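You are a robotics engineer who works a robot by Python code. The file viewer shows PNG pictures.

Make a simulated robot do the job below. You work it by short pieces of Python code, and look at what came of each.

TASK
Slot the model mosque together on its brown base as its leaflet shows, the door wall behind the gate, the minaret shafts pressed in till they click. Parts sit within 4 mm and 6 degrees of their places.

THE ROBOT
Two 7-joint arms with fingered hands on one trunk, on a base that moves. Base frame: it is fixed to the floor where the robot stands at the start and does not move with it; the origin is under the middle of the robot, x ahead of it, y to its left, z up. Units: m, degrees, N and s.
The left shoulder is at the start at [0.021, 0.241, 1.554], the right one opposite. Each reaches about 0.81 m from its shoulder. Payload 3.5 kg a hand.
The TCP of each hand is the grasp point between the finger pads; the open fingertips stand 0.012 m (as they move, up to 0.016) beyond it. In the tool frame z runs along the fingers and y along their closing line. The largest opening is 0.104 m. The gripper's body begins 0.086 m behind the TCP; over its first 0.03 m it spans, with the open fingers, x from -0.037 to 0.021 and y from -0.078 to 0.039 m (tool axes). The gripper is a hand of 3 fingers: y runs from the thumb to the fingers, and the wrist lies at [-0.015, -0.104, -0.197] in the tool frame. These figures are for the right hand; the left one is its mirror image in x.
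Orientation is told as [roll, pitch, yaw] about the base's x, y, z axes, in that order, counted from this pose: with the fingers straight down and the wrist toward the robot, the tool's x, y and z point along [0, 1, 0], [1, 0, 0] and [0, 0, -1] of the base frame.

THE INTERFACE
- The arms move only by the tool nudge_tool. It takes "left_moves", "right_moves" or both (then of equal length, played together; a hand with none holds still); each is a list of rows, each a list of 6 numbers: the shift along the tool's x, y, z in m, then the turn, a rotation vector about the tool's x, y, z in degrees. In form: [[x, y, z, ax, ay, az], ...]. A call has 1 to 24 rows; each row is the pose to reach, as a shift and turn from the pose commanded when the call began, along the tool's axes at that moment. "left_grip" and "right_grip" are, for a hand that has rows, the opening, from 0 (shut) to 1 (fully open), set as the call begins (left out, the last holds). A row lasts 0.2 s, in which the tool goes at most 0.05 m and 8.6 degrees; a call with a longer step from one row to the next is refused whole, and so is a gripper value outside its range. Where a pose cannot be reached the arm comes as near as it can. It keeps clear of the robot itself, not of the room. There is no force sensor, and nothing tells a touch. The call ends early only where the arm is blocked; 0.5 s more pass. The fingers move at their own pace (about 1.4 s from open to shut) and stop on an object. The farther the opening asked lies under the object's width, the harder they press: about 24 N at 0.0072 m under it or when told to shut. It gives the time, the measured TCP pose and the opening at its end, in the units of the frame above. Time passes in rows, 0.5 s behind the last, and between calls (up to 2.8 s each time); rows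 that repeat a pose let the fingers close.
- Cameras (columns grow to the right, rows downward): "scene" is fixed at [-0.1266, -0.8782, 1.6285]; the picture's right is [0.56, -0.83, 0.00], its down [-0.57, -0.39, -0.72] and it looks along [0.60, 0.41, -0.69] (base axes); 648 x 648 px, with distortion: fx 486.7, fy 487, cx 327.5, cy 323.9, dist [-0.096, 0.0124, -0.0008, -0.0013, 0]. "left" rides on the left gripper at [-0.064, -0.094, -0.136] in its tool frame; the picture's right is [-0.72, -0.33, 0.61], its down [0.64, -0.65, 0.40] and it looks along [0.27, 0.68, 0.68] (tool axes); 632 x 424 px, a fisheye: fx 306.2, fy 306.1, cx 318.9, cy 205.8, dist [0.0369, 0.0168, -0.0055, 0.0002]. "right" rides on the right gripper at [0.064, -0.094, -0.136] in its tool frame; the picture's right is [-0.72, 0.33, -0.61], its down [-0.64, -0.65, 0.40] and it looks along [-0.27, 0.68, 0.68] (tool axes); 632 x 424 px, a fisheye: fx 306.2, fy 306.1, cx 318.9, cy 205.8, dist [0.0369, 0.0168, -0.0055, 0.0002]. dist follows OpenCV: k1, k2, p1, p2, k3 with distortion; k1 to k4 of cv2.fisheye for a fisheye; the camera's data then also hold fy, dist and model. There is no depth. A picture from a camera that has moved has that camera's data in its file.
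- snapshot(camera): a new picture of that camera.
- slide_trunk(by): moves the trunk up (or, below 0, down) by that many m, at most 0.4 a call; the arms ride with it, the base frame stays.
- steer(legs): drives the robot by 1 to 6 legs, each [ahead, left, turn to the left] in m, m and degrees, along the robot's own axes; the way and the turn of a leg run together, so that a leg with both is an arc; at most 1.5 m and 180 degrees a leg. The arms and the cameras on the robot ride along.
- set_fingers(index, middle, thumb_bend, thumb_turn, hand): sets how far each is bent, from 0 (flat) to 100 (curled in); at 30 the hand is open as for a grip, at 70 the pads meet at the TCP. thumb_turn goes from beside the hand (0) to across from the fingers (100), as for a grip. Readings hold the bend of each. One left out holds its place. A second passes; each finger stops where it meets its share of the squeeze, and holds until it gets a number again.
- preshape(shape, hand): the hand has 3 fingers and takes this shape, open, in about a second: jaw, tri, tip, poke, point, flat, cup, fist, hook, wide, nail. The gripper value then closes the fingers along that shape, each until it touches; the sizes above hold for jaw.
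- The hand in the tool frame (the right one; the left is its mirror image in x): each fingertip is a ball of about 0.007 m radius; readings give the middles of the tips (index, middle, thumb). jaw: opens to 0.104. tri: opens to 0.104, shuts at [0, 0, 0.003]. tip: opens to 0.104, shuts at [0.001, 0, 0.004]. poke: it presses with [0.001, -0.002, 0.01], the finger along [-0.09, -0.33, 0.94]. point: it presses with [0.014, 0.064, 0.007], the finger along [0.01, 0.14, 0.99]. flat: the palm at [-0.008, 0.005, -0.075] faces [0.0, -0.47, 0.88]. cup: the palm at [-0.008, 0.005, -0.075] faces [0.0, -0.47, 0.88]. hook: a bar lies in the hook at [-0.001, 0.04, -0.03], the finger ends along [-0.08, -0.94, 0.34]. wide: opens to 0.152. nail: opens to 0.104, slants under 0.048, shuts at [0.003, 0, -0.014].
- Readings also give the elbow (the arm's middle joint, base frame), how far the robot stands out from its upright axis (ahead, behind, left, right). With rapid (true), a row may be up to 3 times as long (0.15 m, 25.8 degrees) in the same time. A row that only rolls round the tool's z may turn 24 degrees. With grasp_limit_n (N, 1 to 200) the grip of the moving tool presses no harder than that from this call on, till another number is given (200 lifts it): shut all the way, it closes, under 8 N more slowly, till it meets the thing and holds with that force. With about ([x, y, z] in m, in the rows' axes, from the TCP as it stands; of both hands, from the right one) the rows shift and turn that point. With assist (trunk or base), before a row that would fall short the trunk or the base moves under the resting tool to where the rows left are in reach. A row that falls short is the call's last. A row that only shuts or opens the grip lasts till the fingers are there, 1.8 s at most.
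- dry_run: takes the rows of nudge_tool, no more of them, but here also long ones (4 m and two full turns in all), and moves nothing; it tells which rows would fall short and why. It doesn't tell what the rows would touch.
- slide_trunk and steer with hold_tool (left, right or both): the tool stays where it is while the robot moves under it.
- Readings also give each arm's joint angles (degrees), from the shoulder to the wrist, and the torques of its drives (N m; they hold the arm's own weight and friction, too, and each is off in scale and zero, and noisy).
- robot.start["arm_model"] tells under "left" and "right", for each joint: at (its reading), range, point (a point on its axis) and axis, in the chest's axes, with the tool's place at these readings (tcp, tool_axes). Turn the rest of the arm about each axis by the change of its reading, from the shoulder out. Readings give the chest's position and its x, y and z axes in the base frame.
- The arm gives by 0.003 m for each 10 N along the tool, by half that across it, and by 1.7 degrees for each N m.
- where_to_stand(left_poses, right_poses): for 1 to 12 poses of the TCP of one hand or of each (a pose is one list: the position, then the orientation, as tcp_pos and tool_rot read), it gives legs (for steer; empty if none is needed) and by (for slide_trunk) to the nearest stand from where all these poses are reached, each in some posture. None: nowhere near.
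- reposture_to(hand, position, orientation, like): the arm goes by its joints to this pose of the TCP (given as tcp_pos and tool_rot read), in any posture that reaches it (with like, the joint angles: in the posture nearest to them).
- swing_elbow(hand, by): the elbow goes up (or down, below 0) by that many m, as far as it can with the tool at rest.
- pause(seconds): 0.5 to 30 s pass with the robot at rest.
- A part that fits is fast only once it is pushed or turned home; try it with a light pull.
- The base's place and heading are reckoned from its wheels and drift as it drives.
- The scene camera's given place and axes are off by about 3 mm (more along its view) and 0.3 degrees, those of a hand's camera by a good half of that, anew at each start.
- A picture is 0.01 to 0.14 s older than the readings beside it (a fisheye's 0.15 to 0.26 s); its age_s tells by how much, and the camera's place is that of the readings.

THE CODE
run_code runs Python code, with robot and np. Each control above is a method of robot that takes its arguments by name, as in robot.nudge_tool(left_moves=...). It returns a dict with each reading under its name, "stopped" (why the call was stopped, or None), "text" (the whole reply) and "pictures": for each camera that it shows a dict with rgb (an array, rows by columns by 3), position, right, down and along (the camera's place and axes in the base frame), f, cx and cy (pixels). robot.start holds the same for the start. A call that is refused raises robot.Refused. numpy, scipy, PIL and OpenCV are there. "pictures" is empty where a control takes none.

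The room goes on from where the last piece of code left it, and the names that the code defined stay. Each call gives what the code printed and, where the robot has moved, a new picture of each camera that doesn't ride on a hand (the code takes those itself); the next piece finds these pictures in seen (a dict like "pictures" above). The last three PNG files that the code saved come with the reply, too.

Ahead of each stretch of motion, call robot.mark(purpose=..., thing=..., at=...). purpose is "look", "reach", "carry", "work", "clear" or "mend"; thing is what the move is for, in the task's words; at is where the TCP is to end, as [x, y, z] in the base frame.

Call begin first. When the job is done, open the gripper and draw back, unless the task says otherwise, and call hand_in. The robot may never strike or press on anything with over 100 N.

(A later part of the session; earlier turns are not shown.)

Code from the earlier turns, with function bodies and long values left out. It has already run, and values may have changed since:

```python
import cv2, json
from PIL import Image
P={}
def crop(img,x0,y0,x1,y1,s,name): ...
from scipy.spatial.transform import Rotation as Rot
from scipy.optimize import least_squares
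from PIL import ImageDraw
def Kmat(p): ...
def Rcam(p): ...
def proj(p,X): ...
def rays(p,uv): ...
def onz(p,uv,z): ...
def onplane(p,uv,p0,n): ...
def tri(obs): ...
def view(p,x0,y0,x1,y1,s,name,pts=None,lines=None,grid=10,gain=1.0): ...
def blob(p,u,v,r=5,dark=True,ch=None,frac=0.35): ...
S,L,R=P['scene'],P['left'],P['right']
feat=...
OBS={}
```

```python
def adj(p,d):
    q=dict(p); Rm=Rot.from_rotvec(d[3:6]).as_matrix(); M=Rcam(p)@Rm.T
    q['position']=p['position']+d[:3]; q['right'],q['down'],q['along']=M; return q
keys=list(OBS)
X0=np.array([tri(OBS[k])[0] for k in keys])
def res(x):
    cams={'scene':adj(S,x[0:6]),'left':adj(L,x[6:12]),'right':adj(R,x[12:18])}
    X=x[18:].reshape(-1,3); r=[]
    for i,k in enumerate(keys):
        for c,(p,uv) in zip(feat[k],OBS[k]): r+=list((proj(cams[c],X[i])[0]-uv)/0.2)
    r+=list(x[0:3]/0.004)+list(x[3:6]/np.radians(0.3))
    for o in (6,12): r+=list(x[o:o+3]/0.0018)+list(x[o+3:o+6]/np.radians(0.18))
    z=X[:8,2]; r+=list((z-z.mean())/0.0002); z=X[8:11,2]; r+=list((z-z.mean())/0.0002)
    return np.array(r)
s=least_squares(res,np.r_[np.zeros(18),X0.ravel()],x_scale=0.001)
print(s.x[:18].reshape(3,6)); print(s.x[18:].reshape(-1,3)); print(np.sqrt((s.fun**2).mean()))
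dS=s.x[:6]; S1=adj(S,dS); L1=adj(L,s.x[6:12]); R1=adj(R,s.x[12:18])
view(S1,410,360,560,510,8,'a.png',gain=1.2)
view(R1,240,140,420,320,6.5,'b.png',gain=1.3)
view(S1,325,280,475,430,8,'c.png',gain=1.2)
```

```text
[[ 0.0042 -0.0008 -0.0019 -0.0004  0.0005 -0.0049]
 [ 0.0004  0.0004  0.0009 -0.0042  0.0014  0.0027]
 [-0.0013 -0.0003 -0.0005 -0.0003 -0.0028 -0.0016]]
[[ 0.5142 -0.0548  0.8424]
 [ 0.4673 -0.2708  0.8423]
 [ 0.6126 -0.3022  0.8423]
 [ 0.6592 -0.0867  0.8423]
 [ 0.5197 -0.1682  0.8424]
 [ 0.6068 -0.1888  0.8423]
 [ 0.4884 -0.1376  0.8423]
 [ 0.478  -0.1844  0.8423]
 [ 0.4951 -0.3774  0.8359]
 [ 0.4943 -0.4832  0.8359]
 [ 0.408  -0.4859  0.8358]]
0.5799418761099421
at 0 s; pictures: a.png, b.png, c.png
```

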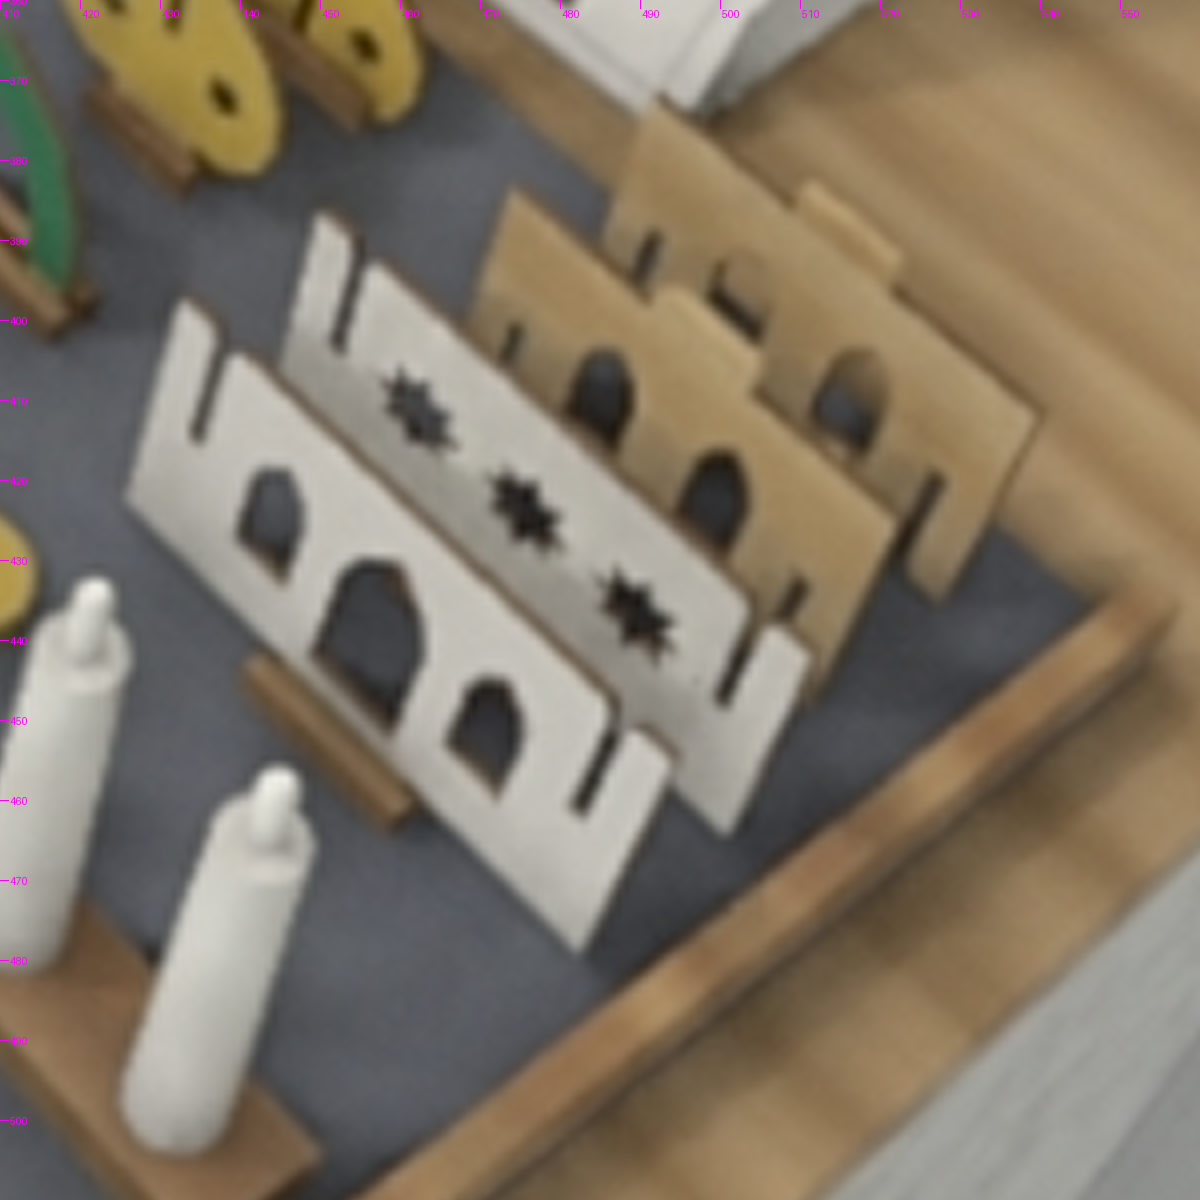

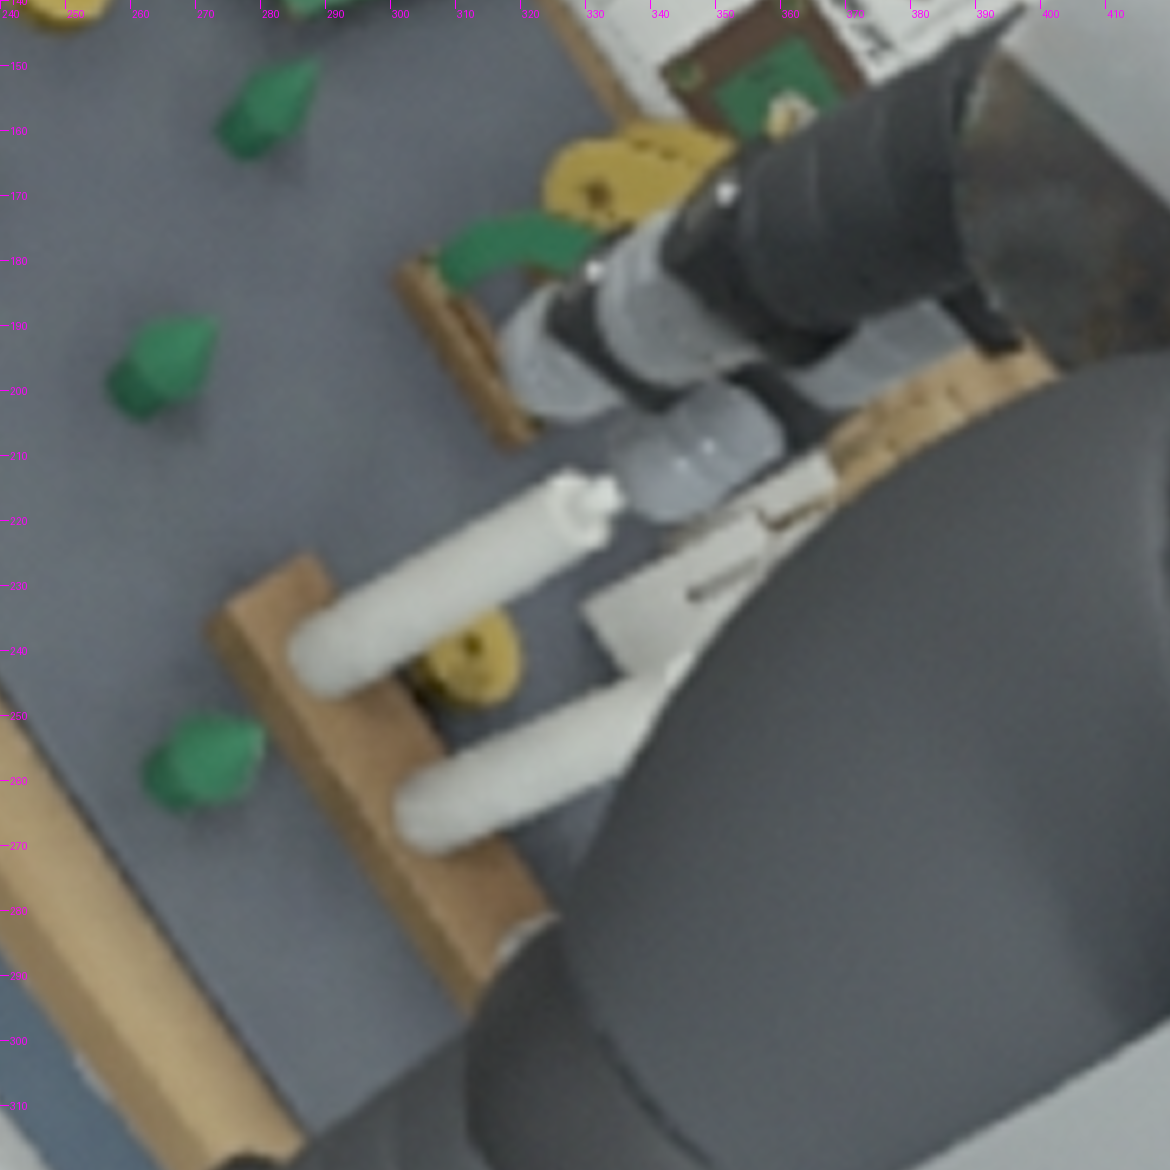

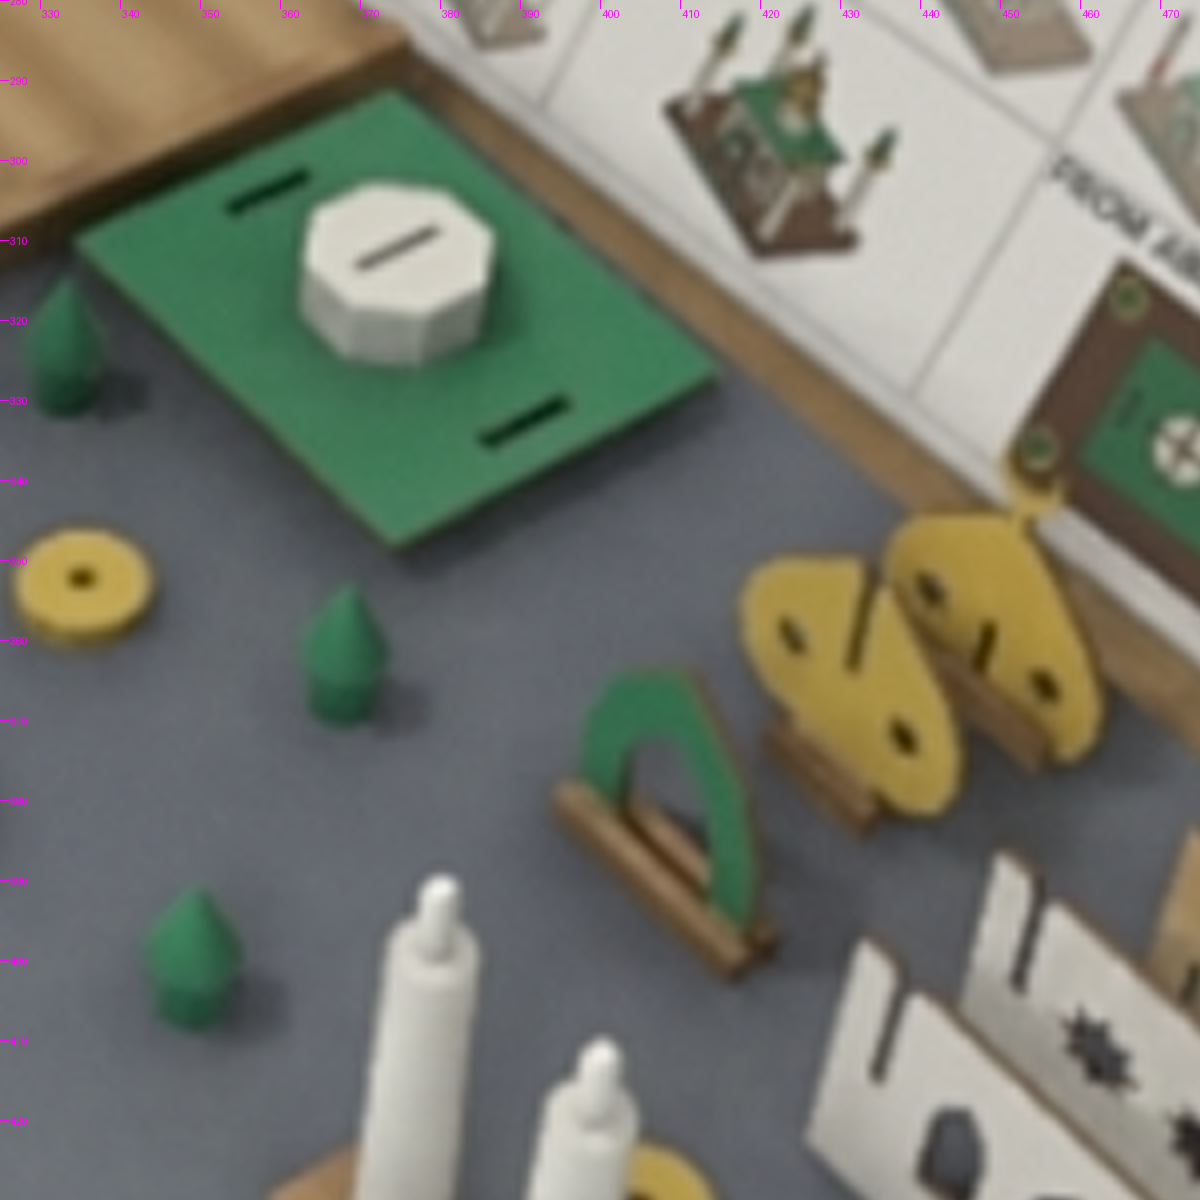

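```python
def T2(a,b,name): 
    X,e=tri([(S1,np.array(a)),(R1,np.array(b))]); print(name,X,e); return X
def px(x0,y0,s,a,b): return (x0+a/s,y0+b/s)
A=lambda a,b:px(410,360,8,a,b); B=lambda a,b:px(240,140,6.5,a,b); C=lambda a,b:px(325,280,8,a,b)
T2(A(126,498),B(580,607),'door BL')
T2(A(182,298),B(757,510),'door TL')
T2(A(318,212),B(828,452),'star TL')
T2(C(442,878),B(620,490),'pin1 top')
T2(C(198,885),B(217,318),'cap3 tip')
T2(C(350,583),B(318,60),'cap2 tip')
T2(C(792,636),B(598,194),'domeA hole L')
T2(px(320,280,4.5,385,683),B(471,644),'ring4')
T2(px(320,280,4.5,153,725),B(263,735),'cap4 tip')
T2(C(68,275),px(90,0,6,990,567),'cap1 tip')
T2(C(76,241),px(90,0,6,962,530),'roof FL')
T2(C(392,546),px(260,0,5.5,143,783),'roof FR')
T2(C(268,192),px(90,0,6,1090,546),'roof slot L')
T2(C(524,422),px(260,0,5.5,217,721),'roof slot R')
T2(C(397,249),px(260,0,5.5,169,578),'drum slot')
T2(C(732,975),B(512,448),'gate stand R')
T2(px(320,280,4.5,177,680),B(224,610),'rack FL top')
T2(px(180,240,6,810,355),px(90,0,6,836,412),'base BR bottom')
print('L/R base corner', tri([(L1,np.array(px(335,40,6,1126,497))),(R1,np.array(px(90,0,6,420,547)))]))
print('base top corners',onz(L1,[px(335,40,6,*q) for q in [(60,526),(736,74),(1113,440),(226,984)]],0.8423))
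print('table edge',onz(L1,[px(335,40,6,*q) for q in [(330,1078),(1198,690)]],0.826), onz(S1,[(421,590),(632,397),(75,152)],0.826))
print('tray corners',onz(S1,[px(320,280,4.5,*q) for q in [(425,1225),(1062,715),(250,50)]],0.828))
```

```text
door BL [ 0.4342 -0.7335  0.8397] [[-0.1, 0.4], [0.2, -0.3]]
door TL [ 0.4361 -0.7344  0.9177] [[-0.0, 0.2], [0.1, -0.2]]
star TL [ 0.4756 -0.7505  0.9195] [[-0.0, 0.1], [0.0, -0.1]]
pin1 top [ 0.3546 -0.6647  0.9704] [[-0.4, 2.5], [1.2, -2.6]]
cap3 tip [ 0.3962 -0.5818  0.8723] [[-0.0, 0.1], [0.1, -0.1]]
cap2 tip [ 0.5038 -0.5615  0.8723] [[-0.0, 0.2], [0.1, -0.2]]
domeA hole L [ 0.5575 -0.6654  0.8666] [[-0.0, 0.0], [0.0, -0.0]]
ring4 [ 0.3998 -0.7087  0.8312] [[0.0, -0.2], [-0.1, 0.2]]
cap4 tip [ 0.3017 -0.6499  0.8726] [[-0.2, 0.6], [0.4, -0.6]]
cap1 tip [ 0.5643 -0.4323  0.8698] [[0.0, 0.1], [0.0, -0.1]]
roof FL [ 0.6032 -0.4095  0.8434] [[-0.1, -0.3], [-0.1, 0.3]]
roof FR [ 0.5477 -0.5511  0.8427] [[-0.0, -0.2], [-0.1, 0.2]]
roof slot L [ 0.6551 -0.4454  0.8419] [[-0.0, -0.0], [-0.0, 0.0]]
roof slot R [ 0.6096 -0.5587  0.8438] [[-0.0, -0.0], [-0.0, 0.0]]
drum slot [ 0.6309 -0.5028  0.8658] [[0.0, 0.0], [0.0, -0.0]]
gate stand R [ 0.4772 -0.6935  0.8288] [[-0.0, 0.1], [0.1, -0.1]]
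rack FL top [ 0.3483 -0.6352  0.8363] [[0.0, -0.1], [-0.0, 0.1]]
base BR bottom [ 0.6249 -0.3366  0.8282] [[-0.2, -0.6], [-0.1, 0.7]]
L/R base corner (array([ 0.4386, -0.2913,  0.818 ]), [[-0.2, -0.3], [-0.2, 0.2]])
base top corners [[ 0.689  -0.0691  0.8423]
 [ 0.6318 -0.3321  0.8423]
 [ 0.4376 -0.2901  0.8423]
 [ 0.4928 -0.0264  0.8423]]
table edge [[ 0.4591 -0.0326  0.826 ]
 [ 0.3808 -0.2575  0.826 ]] [[ 0.157  -0.8655  0.826 ]
 [ 0.7453 -1.0776  0.826 ]
 [ 0.8245  0.9714  0.826 ]]
tray corners [[ 0.2033 -0.8295  0.828 ]
 [ 0.5479 -0.9636  0.828 ]
 [ 0.7355 -0.4481  0.828 ]]
at 0 s; pictures: none, as the robot has not moved
```

```python
print('door top',onz(S1,[A(182,298),A(674,762)],0.918),'bottom',onz(S1,[A(126,498),A(580,955)],0.840))
print('star top',onz(S1,[A(318,212),A(812,658)],0.918),'bottom',onz(S1,[A(726,838)],0.840))
for z in (0.90,0.905,0.91):
    print(z,'side1 top',onz(S1,[A(512,187),A(897,522)],z),'side2',onz(S1,[A(655,104),A(1040,415)],z))
print('side2 bottom R',onz(S1,[A(940,603)],0.826))
D=lambda a,b:px(320,280,4.5,a,b)
print('pins',onz(S1,[D(273,503),D(363,598),D(460,696),D(563,803)],0.967))
print('shaft feet',onz(S1,[D(249,697),D(329,787),D(415,884),D(507,985)],0.8365))
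print('domeB hole',onz(S1,[C(930,590),C(1045,686)],0.8666),'domeA holes',onz(S1,[C(792,636),C(904,737)],0.8666))
view(L1,160,160,632,424,2.5,'a.png',grid=20)
view(S1,0,380,480,648,2.5,'b.png',grid=20)
view(R1,0,0,400,424,2.5,'c.png',grid=20)
```

```text
door top [[ 0.4364 -0.7343  0.918 ]
 [ 0.3828 -0.8737  0.918 ]] bottom [[ 0.4348 -0.7334  0.84  ]
 [ 0.3799 -0.8731  0.84  ]]
star top [[ 0.4771 -0.7501  0.918 ]
 [ 0.4233 -0.8898  0.918 ]] bottom [[ 0.426  -0.8905  0.84  ]]
0.9 side1 top [[ 0.5256 -0.7833  0.9   ]
 [ 0.4824 -0.8945  0.9   ]] side2 [[ 0.5703 -0.8032  0.9   ]
 [ 0.53   -0.9135  0.9   ]]
0.905 side1 top [[ 0.5211 -0.7839  0.905 ]
 [ 0.4783 -0.8944  0.905 ]] side2 [[ 0.5655 -0.8038  0.905 ]
 [ 0.5255 -0.9132  0.905 ]]
0.91 side1 top [[ 0.5167 -0.7846  0.91  ]
 [ 0.4741 -0.8943  0.91  ]] side2 [[ 0.5608 -0.8043  0.91  ]
 [ 0.521  -0.913   0.91  ]]
side2 bottom R [[ 0.5267 -0.9129  0.826 ]]
pins [[ 0.3587 -0.6644  0.967 ]
 [ 0.3387 -0.7138  0.967 ]
 [ 0.3202 -0.7627  0.967 ]
 [ 0.3008 -0.8117  0.967 ]]
shaft feet [[ 0.3577 -0.6651  0.8365]
 [ 0.3383 -0.7144  0.8365]
 [ 0.3184 -0.7643  0.8365]
 [ 0.2995 -0.8139  0.8365]]
domeB hole [[ 0.5931 -0.6889  0.8666]
 [ 0.5786 -0.7284  0.8666]] domeA holes [[ 0.5575 -0.6653  0.8666]
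 [ 0.5421 -0.7049  0.8666]]
at 0 s; pictures: a.png, b.png, c.png
```

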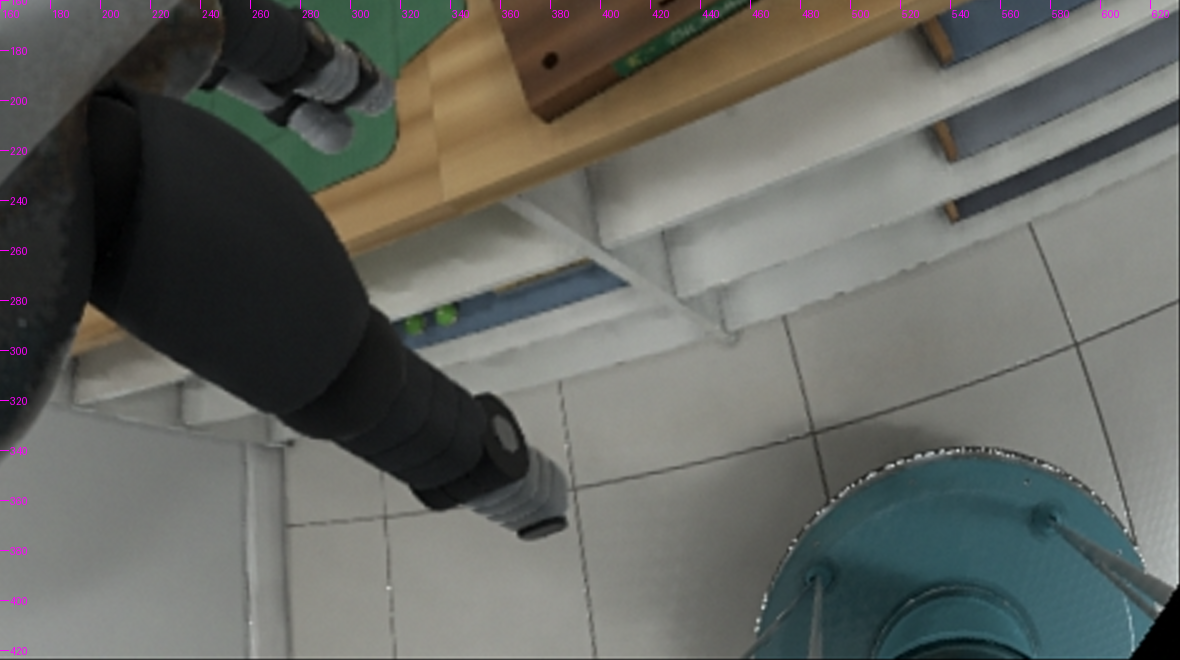

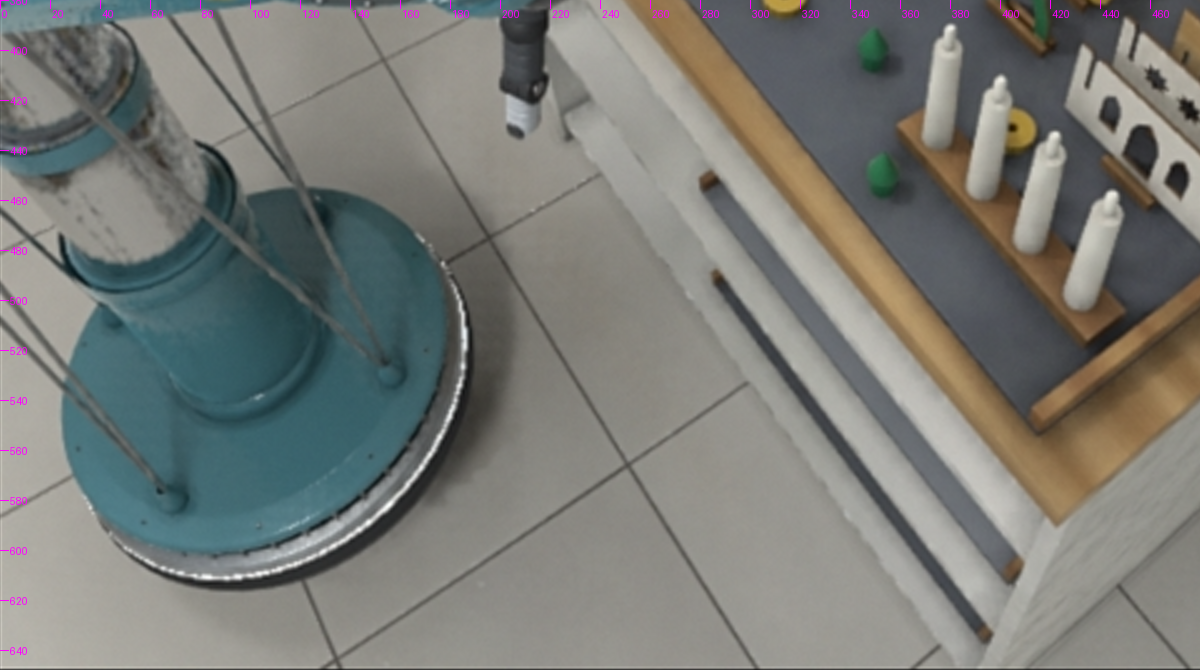

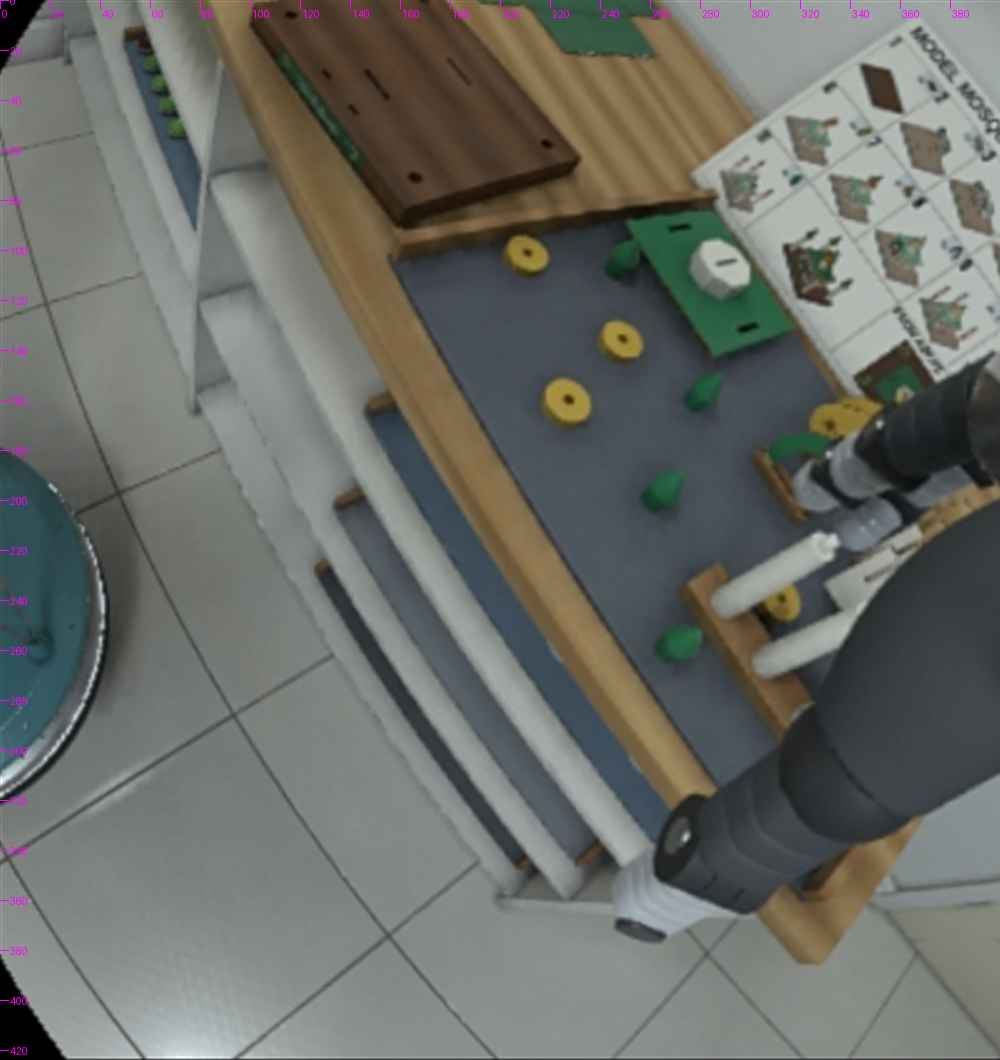

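```python
U=np.array([np.cos(np.radians(-21)),np.sin(np.radians(-21)),0]); V=np.array([-U[1],U[0],0])
q=np.r_[onz(L1,[(452,297),(520,268),(384,312)],0.0),onz(S1,[(226,436),(278,500),(376,640)],0.0),onz(R1,[(77,165),(130,262),(199,360)],0.0)]
print('floor line u',q@U); 
q=np.r_[onz(L1,[px(335,40,6,*q) for q in [(330,1078),(1198,690)]],0.822), onz(S1,[(421,590),(632,397),(75,152)],0.822)]; print(q@U,q@V)
print('robot rim',np.linalg.norm(onz(S1,[(188,520),(160,580),(90,615)],0.10)[:,:2],axis=1))
AM=robot.start['arm_model']
R0=np.array([[0,1,0],[1,0,0],[0,0,-1.]]).T   # columns = tool axes
def Rtool(rpy): return Rot.from_euler('xyz',rpy,degrees=True).as_matrix()@R0
def rpy_of(Rm): return Rot.from_matrix(Rm@R0.T).as_euler('xyz',degrees=True)
def fk(hand,qd):
    m=AM[hand]; Rm=np.eye(3); t=np.zeros(3); pts=[]
    for i in range(7):
        a=np.array(m['axis'][i]); a/=np.linalg.norm(a); p=np.array(m['point'][i])
        pts.append(Rm@p+t)
        Ri=Rot.from_rotvec(a*np.radians(qd[i]-m['at'][i])).as_matrix()
        t=Rm@(p-Ri@p)+t; Rm=Rm@Ri
    return Rm@np.array(m['tcp'])+t, Rm@np.array(m['tool_axes']).T, np.array(pts)
def ik(hand,pos,Rm,stand,q0=None,w=0.002):
    # stand=(x,y,heading,chest z)
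    Rs=Rot.from_euler('z',stand[2],degrees=True).as_matrix(); o=np.array([stand[0],stand[1],stand[3]])
    pc=Rs.T@(np.array(pos)-o); Rc=Rs.T@Rm
    rg=np.array(AM[hand]['range']); q0=np.array(AM[hand]['at']) if q0 is None else np.array(q0)
    q0=np.clip(q0,rg[:,0]+3.1,rg[:,1]-3.1)
    def f(q):
        p,Rr,_=fk(hand,q); return np.r_[(p-pc)*100,Rot.from_matrix(Rr@Rc.T).as_rotvec()*20,w*(q-q0)]
    s=least_squares(f,q0,bounds=(rg[:,0]+3,rg[:,1]-3))
    p,Rr,pts=fk(hand,s.x)
    return s.x,np.linalg.norm(p-pc),np.degrees(np.linalg.norm(Rot.from_matrix(Rr@Rc.T).as_rotvec())),pts@Rs.T+o
print(fk('right',robot.start['right_joint angles'])[0])
BY=-12.2
Bc=np.array([0.5633,-0.1786,0.8423]); Bu=np.array([np.cos(np.radians(BY)),np.sin(np.radians(BY)),0]); Bv=np.array([-Bu[1],Bu[0],0])
def bp(u,v,z): return Bc+u*Bu+v*Bv+np.array([0,0,z])
poses={'star':([0.4505,-0.82,0.90],-21),'side2':([0.5455,-0.8585,0.885],-21),'side2up':([0.5455,-0.8585,0.99],-21),'roof':([0.631,-0.503,0.855],-21),'domeB':([0.586,-0.709,0.88],-21),
 'shaft4':([0.30,-0.813,0.93],-21),'cap4':([0.30,-0.65,0.845],-21),'ring1':([0.495,-0.377,0.83],-21),
 'back':(bp(0.045,0,0.06),BY),'sideL':(bp(0,0.061,0.06),BY+90),'sideR':(bp(0,-0.061,0.06),BY+90),'domeA':(bp(0,0,0.14),BY+90),
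 'BL':(bp(0.074,0.11,0.09),BY),'BLcap':(bp(0.074,0.11,0.18),BY),'FR':(bp(-0.074,-0.11,0.09),BY),'gate':(bp(-0.082,0,0.04),BY)}
def wrist(pos,yaw,hand='right'): return np.array(pos)+Rtool([0,0,yaw])@np.array([-0.015 if hand=='right' else 0.015,-0.104,-0.197])
for hd in (-10,0,10,20,30):
  best=None
  for v in np.arange(-0.4,0.1,0.01):
    c=0.16*U+v*V; sh=c+Rot.from_euler('z',hd,degrees=True).apply([0.02,-0.2405,0]); sh[2]=1.30
    d={k:np.linalg.norm(wrist(*p)-sh) for k,p in poses.items()}
    if best is None or max(d.values())<best[0]: best=(max(d.values()),v,c,d)
  print(hd,round(best[0],3),round(best[1],2),best[2],{k:round(x,2) for k,x in best[3].items()})
```

```text
floor line u [0.4811 0.5102 0.4913 0.4824 0.5126 0.5167 0.4845 0.4992 0.5089]
[0.4426 0.4502 0.4581 1.0864 0.4227] [ 0.1356 -0.1048 -0.7511 -0.7383  1.2127]
robot rim [0.2224 0.1947 0.222 ]
[ 0.1327 -0.5775 -0.418 ]
-10 0.599 -0.12 [ 0.1064 -0.1694  0.    ] {'star': np.float64(0.51), 'side2': np.float64(0.6), 'side2up': np.float64(0.57), 'roof': np.float64(0.51), 'domeB': np.float64(0.53), 'shaft4': np.float64(0.43), 'cap4': np.float64(0.36), 'ring1': np.float64(0.42), 'back': np.float64(0.52), 'sideL': np.float64(0.56), 'sideR': np.float64(0.51), 'domeA': np.float64(0.5), 'BL': np.float64(0.6), 'BLcap': np.float64(0.58), 'FR': np.float64(0.36), 'gate': np.float64(0.45)}
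0 0.573 -0.12 [ 0.1064 -0.1694  0.    ] {'star': np.float64(0.49), 'side2': np.float64(0.57), 'side2up': np.float64(0.54), 'roof': np.float64(0.48), 'domeB': np.float64(0.5), 'shaft4': np.float64(0.42), 'cap4': np.float64(0.34), 'ring1': np.float64(0.39), 'back': np.float64(0.48), 'sideL': np.float64(0.52), 'sideR': np.float64(0.47), 'domeA': np.float64(0.46), 'BL': np.float64(0.57), 'BLcap': np.float64(0.55), 'FR': np.float64(0.33), 'gate': np.float64(0.42)}
10 0.549 -0.14 [ 0.0992 -0.188   0.    ] {'star': np.float64(0.47), 'side2': np.float64(0.55), 'side2up': np.float64(0.51), 'roof': np.float64(0.45), 'domeB': np.float64(0.47), 'shaft4': np.float64(0.41), 'cap4': np.float64(0.33), 'ring1': np.float64(0.36), 'back': np.float64(0.46), 'sideL': np.float64(0.5), 'sideR': np.float64(0.44), 'domeA': np.float64(0.44), 'BL': np.float64(0.55), 'BLcap': np.float64(0.53), 'FR': np.float64(0.31), 'gate': np.float64(0.41)}
20 0.529 -0.16 [ 0.092  -0.2067  0.    ] {'star': np.float64(0.45), 'side2': np.float64(0.53), 'side2up': np.float64(0.49), 'roof': np.float64(0.42), 'domeB': np.float64(0.45), 'shaft4': np.float64(0.4), 'cap4': np.float64(0.33), 'ring1': np.float64(0.35), 'back': np.float64(0.44), 'sideL': np.float64(0.47), 'sideR': np.float64(0.41), 'domeA': np.float64(0.41), 'BL': np.float64(0.53), 'BLcap': np.float64(0.51), 'FR': np.float64(0.29), 'gate': np.float64(0.4)}
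30 0.515 -0.18 [ 0.0849 -0.2254  0.    ] {'star': np.float64(0.44), 'side2': np.float64(0.52), 'side2up': np.float64(0.48), 'roof': np.float64(0.4), 'domeB': np.float64(0.43), 'shaft4': np.float64(0.41), 'cap4': np.float64(0.33), 'ring1': np.float64(0.33), 'back': np.float64(0.42), 'sideL': np.float64(0.45), 'sideR': np.float64(0.39), 'domeA': np.float64(0.38), 'BL': np.float64(0.51), 'BLcap': np.float64(0.48), 'FR': np.float64(0.27), 'gate': np.float64(0.38)}
at 0 s; pictures: none, as the robot has not moved
```

```python
for stand in [(0.097,-0.195,12,1.32),(0.092,-0.207,20,1.34)]:
    print(stand)
    for k,(p,y) in poses.items():
        q,e,a,pts=ik('right',p,Rtool([0,0,y]),stand,q0=[20,25,30,80,30,-60,-30])
        print(' ',k,q.round(0),round(e,4),round(a,1),'elbow',pts[3].round(2))
r=robot.where_to_stand(right_poses=[list(map(float,p))+[0,0,float(y)] for k,(p,y) in poses.items() if k in('star','side2','roof','domeB','shaft4','cap4','sideL','sideR','BL','BLcap','FR','domeA')])
print(r['text'])
```

```text
(0.097, -0.195, 12, 1.32)
  star [ -8.  25.  65.  84.  36. -71. -30.] 0.0 0.0 elbow [ 0.18 -0.58  1.06]
  side2 [  9.  41.  50.  51.  36. -57. -32.] 0.0 0.0 elbow [ 0.26 -0.62  1.11]
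  side2up [  9.  43.  55.  69.  31. -76. -25.] 0.0 0.0 elbow [ 0.26 -0.63  1.12]
  roof [ 14.  -4.  29.  89. -12. -63.   4.] 0.0 0.0 elbow [ 0.26 -0.4   1.03]
  domeB [  8.  20.  44.  82.  16. -65. -13.] 0.0 0.0 elbow [ 0.25 -0.53  1.05]
  shaft4 [-24.  14.  83. 101.  50. -81. -38.] 0.0 0.0 elbow [ 0.08 -0.55  1.06]
  cap4 [-31. -13.  62. 119.  40. -60. -31.] 0.0 0.0 elbow [ 0.02 -0.41  1.06]
  ring1 [-12. -20.  11. 111. -28. -59.  19.] 0.0 0.0 elbow [ 0.11 -0.34  1.04]
  back [ 17. -20. -10.  84. -38. -74.  36.] 0.0 0.0 elbow [ 0.25 -0.3   1.06]
  sideL [ 28.  -7. -13.  73.  29. -78. -51.] 0.0 0.0 elbow [ 0.32 -0.35  1.07]
  sideR [ 17.   9. -10.  92.  41. -85. -52.] 0.0 0.0 elbow [ 0.29 -0.44  1.04]
  domeA [ 27.   3. -14.  94.  37. -94. -42.] 0.0 0.0 elbow [ 0.33 -0.4   1.07]
  BL [ 43. -20. -25.  48. -28. -74.  59.] 0.0 0.0 elbow [ 0.35 -0.27  1.13]
  BLcap [ 47. -20. -25.  61. -25. -89.  52.] 0.0 0.0 elbow [ 0.36 -0.27  1.15]
  FR [-14. -20. -14. 125. -39. -80.  22.] 0.0 0.0 elbow [ 0.1  -0.33  1.04]
  gate [ -4. -20. -25.  99. -46. -77.  45.] 0.0 0.0 elbow [ 0.15 -0.31  1.04]
(0.092, -0.207, 20, 1.34)
  star [-15.  21.  74.  84.  40. -68. -32.] 0.0 0.0 elbow [ 0.18 -0.57  1.08]
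  side2 [ -3.  39.  63.  53.  39. -56. -34.] 0.0 0.0 elbow [ 0.27 -0.62  1.12]
  side2up [ -2.  39.  70.  72.  32. -76. -27.] 0.0 0.0 elbow [ 0.27 -0.62  1.12]
  roof [ 10.  -4.  38.  92. -11. -60.   3.] 0.0 0.0 elbow [ 0.26 -0.4   1.05]
  domeB [  1.  18.  54.  84.  18. -63. -14.] 0.0 0.0 elbow [ 0.25 -0.53  1.06]
  shaft4 [-30.   7.  89.  99.  55. -75. -40.] 0.0 0.0 elbow [ 0.08 -0.54  1.08]
  cap4 [-35. -18.  67. 115.  45. -53. -34.] 0.0 0.0 elbow [ 0.02 -0.41  1.09]
  ring1 [-15. -20.  16. 111. -28. -55.  24.] 0.0 0.0 elbow [ 0.11 -0.35  1.06]
  back [ 14. -20.  -1.  87. -41. -71.  36.] 0.0 0.0 elbow [ 0.25 -0.3   1.07]
  sideL [ 24.  -2. -10.  77.  30. -76. -49.] 0.0 0.0 elbow [ 0.33 -0.36  1.08]
  sideR [ 10.  13.  -5.  96.  42. -81. -50.] 0.0 0.0 elbow [ 0.29 -0.46  1.06]
  domeA [ 21.   8.  -9.  99.  38. -91. -39.] 0.0 0.0 elbow [ 0.33 -0.42  1.07]
  BL [ 38. -20.  -9.  54. -39. -72.  55.] 0.0 0.0 elbow [ 0.34 -0.26  1.13]
  BLcap [ 41. -20. -12.  67. -36. -87.  47.] 0.0 0.0 elbow [ 0.35 -0.25  1.14]
  FR [-17. -20.  -9. 126. -40. -76.  26.] 0.0 0.0 elbow [ 0.1  -0.34  1.06]
  gate [ -6. -20. -19.  99. -48. -74.  48.] 0.0 0.0 elbow [ 0.15 -0.32  1.06]
legs: [[0.15, -0.15, 0.0]]
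by: -0.3
at 0 s; pictures: scene
```

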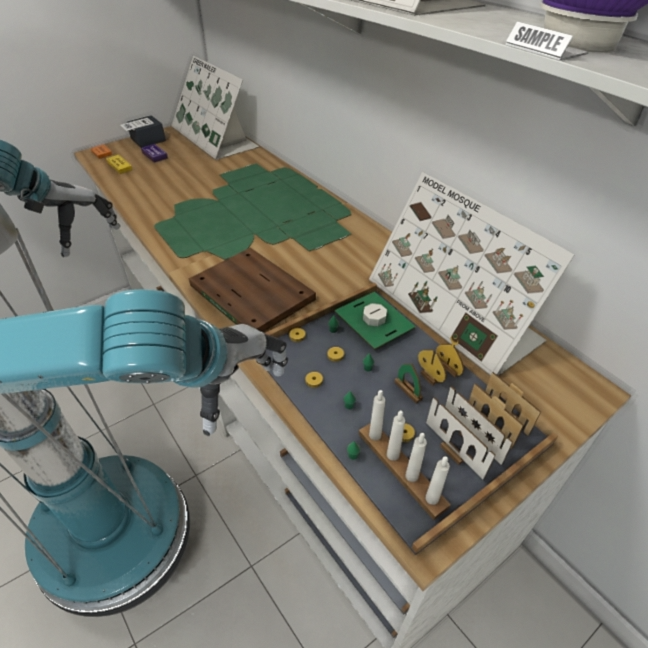

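```python
STAND=(0.10,-0.19,12,1.32)
CAMT={'left':(np.array([-0.064,-0.094,-0.136]),np.array([[-0.72,-0.33,0.61],[0.64,-0.65,0.40],[0.27,0.68,0.68]])),
      'right':(np.array([0.064,-0.094,-0.136]),np.array([[-0.72,0.33,-0.61],[-0.64,-0.65,0.40],[-0.27,0.68,0.68]]))}
# exact mounts from the start readings
for h in ('left','right'):
    Rt=Rtool(robot.start[h+'_tool_rot']); 
    print(h,Rt.T@(P[h]['position']-np.array(robot.start[h+'_tcp_pos'])),Rcam(P[h])@Rt)
def simcam(h,pos,Rt):
    q=dict(P[h]); o,M=CAMT[h]; q['position']=np.array(pos)+Rt@o; M2=M@Rt.T; q['right'],q['down'],q['along']=M2; return q
def tob(X): 
    d=np.atleast_2d(X)-Bc; return np.stack([d@Bu,d@Bv,d[:,2]],1)
key=np.array([bp(-0.074,0.11,0),bp(0.074,0.11,0),bp(0.074,-0.11,0),bp(-0.074,-0.11,0),bp(0,0,0.18),bp(-0.074,0.11,0.17),bp(0.074,0.11,0.17),bp(-0.074,-0.11,0.17)])
for C in [bp(-0.15,0.30,0.17)]:
  for rpy in [(0,-25,-45),(0,-35,-45),(0,-35,-30),(-20,-35,-45),(20,-35,-45),(0,-45,-45),(-30,-20,-30),(-30,-30,-20),(-40,-20,-20),(20,-40,-70)]:
    Rt=Rtool(rpy); pos=C-Rt@CAMT['left'][0]; cam=simcam('left',pos,Rt)
    q,e,a,pts=ik('left',pos,Rt,STAND,q0=[0,10,-30,100,0,-60,30])
    print(rpy,'tcp',tob(pos)[0].round(3),'q',q.round(0),round(e,3),'elb',pts[3].round(2)); print('     ',proj(cam,key).round(0).tolist())
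```

```text
left [-0.0626 -0.0951 -0.135 ] [[-0.7168 -0.3262  0.6163]
 [ 0.6425 -0.6524  0.402 ]
 [ 0.2709  0.6841  0.6772]]
right [ 0.0639 -0.0936 -0.136 ] [[-0.7176  0.3263 -0.6153]
 [-0.6412 -0.6543  0.4009]
 [-0.2718  0.6822  0.6787]]
(0, -25, -45) tcp [0.005 0.277 0.086] q [ 35.   9.   1.  55.  67. -66. -76.] 0.0 elb [0.25 0.14 1.09]
      [[584.0, 155.0], [444.0, 169.0], [500.0, 62.0], [597.0, 29.0], [432.0, -52.0], [462.0, -61.0], [337.0, 42.0], [521.0, -102.0]]
(0, -35, -45) tcp [0.015 0.27  0.113] q [ 34.   7.   8.  55.  72. -68. -83.] 0.0 elb [0.25 0.13 1.09]
      [[622.0, 196.0], [480.0, 212.0], [536.0, 102.0], [632.0, 64.0], [467.0, -11.0], [495.0, -21.0], [374.0, 83.0], [551.0, -65.0]]
(0, -35, -30) tcp [0.017 0.314 0.113] q [ 28.   9.   5.  63.  71. -54. -73.] 0.0 elb [0.22 0.13 1.07]
      [[691.0, 173.0], [541.0, 170.0], [609.0, 59.0], [716.0, 30.0], [538.0, -70.0], [570.0, -79.0], [437.0, 27.0], [631.0, -123.0]]
(-20, -35, -45) tcp [-0.006  0.223  0.101] q [ 44.   5.  14.  33.  69. -82. -85.] 0.0 elb [0.29 0.13 1.12]
      [[538.0, 283.0], [401.0, 273.0], [477.0, 182.0], [572.0, 167.0], [440.0, 64.0], [469.0, 62.0], [330.0, 127.0], [530.0, 37.0]]
(20, -35, -45) tcp [0.024 0.315 0.137] q [ 26.  11.   1.  71.  72. -50. -83.] 0.0 elb [0.21 0.14 1.07]
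      [[691.0, 85.0], [547.0, 132.0], [577.0, 3.0], [667.0, -62.0], [469.0, -96.0], [495.0, -115.0], [406.0, 26.0], [536.0, -178.0]]
(0, -45, -45) tcp [0.021 0.266 0.14 ] q [ 34.   4.  15.  54.  77. -71. -89.] 0.0 elb [0.25 0.12 1.09]
      [[662.0, 237.0], [515.0, 255.0], [573.0, 142.0], [669.0, 99.0], [501.0, 29.0], [530.0, 18.0], [411.0, 123.0], [582.0, -29.0]]
(-30, -20, -30) tcp [-0.021  0.245  0.061] q [ 41.   7.  10.  35.  64. -75. -66.] 0.0 elb [0.27 0.13 1.11]
      [[521.0, 254.0], [394.0, 206.0], [492.0, 139.0], [589.0, 156.0], [489.0, 12.0], [519.0, 19.0], [359.0, 46.0], [589.0, 14.0]]
(-30, -30, -20) tcp [0.003 0.266 0.087] q [ 36.   6.  14.  44.  71. -69. -67.] 0.0 elb [0.26 0.13 1.09]
      [[591.0, 298.0], [461.0, 244.0], [562.0, 175.0], [665.0, 191.0], [555.0, 41.0], [586.0, 47.0], [426.0, 80.0], [657.0, 37.0]]
(-40, -20, -20) tcp [-0.018  0.243  0.066] q [ 40.   6.  14.  33.  67. -74. -61.] 0.0 elb [0.27 0.13 1.11]
      [[520.0, 301.0], [404.0, 229.0], [513.0, 181.0], [606.0, 216.0], [533.0, 54.0], [561.0, 66.0], [399.0, 64.0], [632.0, 74.0]]
(20, -40, -70) tcp [0.015 0.238 0.149] q [  34.    4.   10.   58.   77.  -77. -100.] 0.0 elb [0.25 0.12 1.09]
      [[621.0, 184.0], [492.0, 250.0], [512.0, 128.0], [585.0, 59.0], [416.0, 45.0], [439.0, 28.0], [357.0, 157.0], [474.0, -28.0]]
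at 0 s; pictures: none, as the robot has not moved
```

```python
key=np.array([bp(-0.09,0.12,0),bp(0.09,0.12,0),bp(0.09,-0.12,0),bp(-0.09,-0.12,0),bp(0,0,0.19),bp(-0.074,0.11,0.17),bp(0.074,0.11,0.17),bp(-0.074,-0.11,0.17)])
handpts=np.array([[0,0.066,0.01],[0,-0.066,0.01],[0,0.074,-0.03],[0.03,0.04,-0.1],[-0.03,0.04,-0.1],[0.03,-0.08,-0.1],[-0.03,-0.08,-0.1],[-0.085,-0.094,-0.136],[0.015,-0.104,-0.197]])
rng=np.random.default_rng(0); out=[]
for i in range(40000):
    rpy=[rng.uniform(-70,20),rng.uniform(-70,10),rng.uniform(-70,20)]; C=bp(rng.uniform(-0.25,-0.08),rng.uniform(0.24,0.36),rng.uniform(0.13,0.24))
    Rt=Rtool(rpy); pos=C-Rt@CAMT['left'][0]
    hp=tob(pos+handpts@Rt.T)
    if hp[:,1].min()<0.235 or hp[:,2].min()<0.04: continue
    uv=proj(simcam('left',pos,Rt),key)
    if uv[:,0].min()<335 or uv[:,0].max()>612 or uv[:,1].min()<12 or uv[:,1].max()>390: continue
    out.append((np.linalg.norm(C-bp(0,0,0.06)),rpy,C,pos,uv))
out.sort(key=lambda t:t[0]); print(len(out))
for d,rpy,C,pos,uv in out[:8]:
    q,e,a,pts=ik('left',pos,Rtool(rpy),STAND,q0=[30,10,0,60,50,-60,-50])
    print(round(d,3),np.round(rpy),tob(C)[0].round(3),'tcp',tob(pos)[0].round(3),q.round(0),round(e,3)); print('    ',uv.round(0).tolist())
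```

```text
208
0.383 [-52. -37. -20.] [-0.156  0.341  0.138] tcp [-0.011  0.251  0.088] [ 48.  10.  18.  11.  82. -81. -82.] 0.019
     [[535.0, 359.0], [382.0, 299.0], [488.0, 258.0], [597.0, 278.0], [507.0, 128.0], [535.0, 129.0], [396.0, 145.0], [591.0, 148.0]]
0.384 [-57. -31. -12.] [-0.175  0.33   0.152] tcp [-0.028  0.251  0.092] [ 47.  10.  23.  11.  79. -81. -76.] 0.006
     [[507.0, 377.0], [378.0, 293.0], [493.0, 266.0], [597.0, 304.0], [524.0, 141.0], [542.0, 152.0], [409.0, 147.0], [610.0, 172.0]]
0.385 [ -9. -44. -47.] [-0.177  0.333  0.136] tcp [-0.015  0.271  0.099] [  43.    9.   18.   28.   78.  -82. -101.] 0.0
     [[588.0, 227.0], [434.0, 256.0], [506.0, 163.0], [608.0, 119.0], [444.0, 46.0], [460.0, 37.0], [363.0, 124.0], [528.0, 13.0]]
0.387 [-47. -41. -28.] [-0.113  0.359  0.15 ] tcp [0.027 0.26  0.106] [ 52.   9.  13.  11.  84. -78. -84.] 0.034
     [[584.0, 359.0], [409.0, 318.0], [497.0, 260.0], [610.0, 267.0], [516.0, 129.0], [566.0, 132.0], [412.0, 157.0], [592.0, 141.0]]
0.388 [-24. -18. -39.] [-0.099  0.339  0.221] tcp [0.024 0.28  0.107] [ 61.   9.   5.  11.  62. -72. -76.] 0.011
     [[580.0, 265.0], [419.0, 221.0], [493.0, 134.0], [605.0, 145.0], [510.0, 19.0], [576.0, 59.0], [400.0, 71.0], [592.0, 20.0]]
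0.388 [-44. -12. -26.] [-0.131  0.342  0.188] tcp [-0.025  0.267  0.068] [ 54.  11.   9.  11.  65. -76. -63.] 0.01
     [[509.0, 293.0], [376.0, 204.0], [479.0, 162.0], [579.0, 209.0], [527.0, 51.0], [564.0, 89.0], [406.0, 55.0], [606.0, 87.0]]
0.389 [-42. -40. -26.] [-0.17   0.339  0.149] tcp [-0.019  0.26   0.099] [ 49.  11.  21.  11.  78. -82. -88.] 0.008
     [[549.0, 333.0], [398.0, 292.0], [499.0, 236.0], [608.0, 241.0], [496.0, 108.0], [520.0, 112.0], [390.0, 144.0], [584.0, 114.0]]
0.392 [-25. -22. -39.] [-0.116  0.341  0.213] tcp [0.012 0.277 0.109] [ 60.  10.   8.  11.  64. -75. -79.] 0.007
     [[570.0, 269.0], [412.0, 230.0], [488.0, 146.0], [599.0, 153.0], [496.0, 31.0], [553.0, 64.0], [389.0, 84.0], [579.0, 30.0]]
at 0 s; pictures: none, as the robot has not moved
```

```python
STAND=(0.105,-0.185,8,1.31)
shL=np.array([STAND[0],STAND[1],STAND[3]])+Rot.from_euler('z',STAND[2],degrees=True).apply([0.02,0.2405,0])
shR=np.array([STAND[0],STAND[1],STAND[3]])+Rot.from_euler('z',STAND[2],degrees=True).apply([0.02,-0.2405,0])
print({k:round(float(np.linalg.norm(wrist(*p)-shR)),3) for k,p in poses.items()}, np.array([STAND[0],STAND[1],0])@U)
out=[]
for i in range(120000):
    rpy=[rng.uniform(-70,20),rng.uniform(-70,10),rng.uniform(-70,20)]; C=bp(rng.uniform(-0.28,-0.1),rng.uniform(0.24,0.36),rng.uniform(0.15,0.24))
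    Rt=Rtool(rpy); pos=C-Rt@CAMT['left'][0]
    hp=tob(pos+handpts@Rt.T)
    if hp[:,1].min()<0.225 or hp[:,2].min()<0.04: continue
    if np.linalg.norm(pos+Rt@handpts[-1]-shL)>0.545: continue
    uv=proj(simcam('left',pos,Rt),key)
    if uv[:,0].min()<335 or uv[:,0].max()>612 or uv[:,1].min()<12 or uv[:,1].max()>390: continue
    out.append((np.linalg.norm(C-bp(0,0,0.06)),rpy,C,pos,uv))
out.sort(key=lambda t:t[0]); print(len(out))
for d,rpy,C,pos,uv in out[:8]:
    q,e,a,pts=ik('left',pos,Rtool(rpy),STAND,q0=[30,10,0,60,50,-60,-50])
    print(round(d,3),np.round(rpy),tob(C)[0].round(3),'tcp',pos.round(3),tob(pos)[0].round(3),q.round(0),round(e,3)); print('    ',uv.round(0).tolist())
```

```text
{'star': 0.472, 'side2': 0.552, 'side2up': 0.518, 'roof': 0.455, 'domeB': 0.48, 'shaft4': 0.414, 'cap4': 0.341, 'ring1': 0.373, 'back': 0.469, 'sideL': 0.502, 'sideR': 0.445, 'domeA': 0.44, 'BL': 0.553, 'BLcap': 0.53, 'FR': 0.315, 'gate': 0.415} 0.16432401544808672
1181
0.375 [-40. -29. -22.] [-0.176  0.312  0.17 ] tcp [0.584 0.069 0.931] [-0.033  0.247  0.089] [ 27.  10.  16.  55.  78. -80. -58.] 0.0
     [[521.0, 326.0], [384.0, 259.0], [496.0, 205.0], [605.0, 229.0], [501.0, 79.0], [518.0, 97.0], [383.0, 110.0], [597.0, 93.0]]
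0.376 [-38. -30. -22.] [-0.181  0.307  0.179] tcp [0.582 0.07  0.942] [-0.035  0.246  0.099] [ 25.   9.  15.  61.  78. -79. -56.] 0.0
     [[523.0, 333.0], [389.0, 265.0], [500.0, 207.0], [609.0, 231.0], [501.0, 84.0], [516.0, 107.0], [384.0, 119.0], [599.0, 95.0]]
0.376 [-22. -18. -31.] [-0.172  0.285  0.235] tcp [0.577 0.074 0.964] [-0.04   0.25   0.122] [ 24.  14.   5.  80.  64. -79. -40.] 0.0
     [[524.0, 286.0], [392.0, 224.0], [491.0, 137.0], [602.0, 157.0], [479.0, 31.0], [502.0, 88.0], [361.0, 91.0], [583.0, 25.0]]
0.376 [-35. -28. -26.] [-0.178  0.306  0.187] tcp [0.581 0.069 0.944] [-0.035  0.245  0.101] [ 26.  10.  13.  63.  76. -79. -55.] 0.0
     [[521.0, 321.0], [385.0, 258.0], [492.0, 194.0], [601.0, 213.0], [490.0, 73.0], [507.0, 100.0], [373.0, 113.0], [587.0, 80.0]]
0.379 [-51.  -5. -18.] [-0.168  0.313  0.19 ] tcp [0.547 0.07  0.906] [-0.069  0.239  0.064] [ 26.  12.  11.  57.  69. -84. -32.] 0.0
     [[448.0, 297.0], [348.0, 187.0], [468.0, 170.0], [555.0, 237.0], [523.0, 65.0], [531.0, 101.0], [396.0, 48.0], [604.0, 119.0]]
0.379 [-34. -15. -26.] [-0.145  0.311  0.221] tcp [0.594 0.079 0.944] [-0.025  0.258  0.101] [ 32.  13.   7.  60.  66. -81. -42.] 0.0
     [[520.0, 304.0], [388.0, 222.0], [493.0, 158.0], [600.0, 196.0], [517.0, 47.0], [548.0, 100.0], [391.0, 78.0], [611.0, 67.0]]
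0.38 [-33. -29. -26.] [-0.206  0.302  0.165] tcp [0.556 0.075 0.922] [-0.061  0.246  0.08 ] [ 20.  10.  15.  68.  77. -78. -57.] 0.0
     [[501.0, 287.0], [374.0, 236.0], [484.0, 175.0], [591.0, 189.0], [468.0, 52.0], [471.0, 68.0], [356.0, 94.0], [569.0, 56.0]]
0.38 [-37. -16. -23.] [-0.184  0.309  0.185] tcp [0.557 0.081 0.912] [-0.061  0.252  0.07 ] [ 24.  13.  11.  64.  70. -80. -45.] 0.0
     [[489.0, 276.0], [366.0, 200.0], [479.0, 152.0], [582.0, 189.0], [493.0, 32.0], [504.0, 59.0], [370.0, 55.0], [590.0, 57.0]]
at 0 s; pictures: none, as the robot has not moved
```

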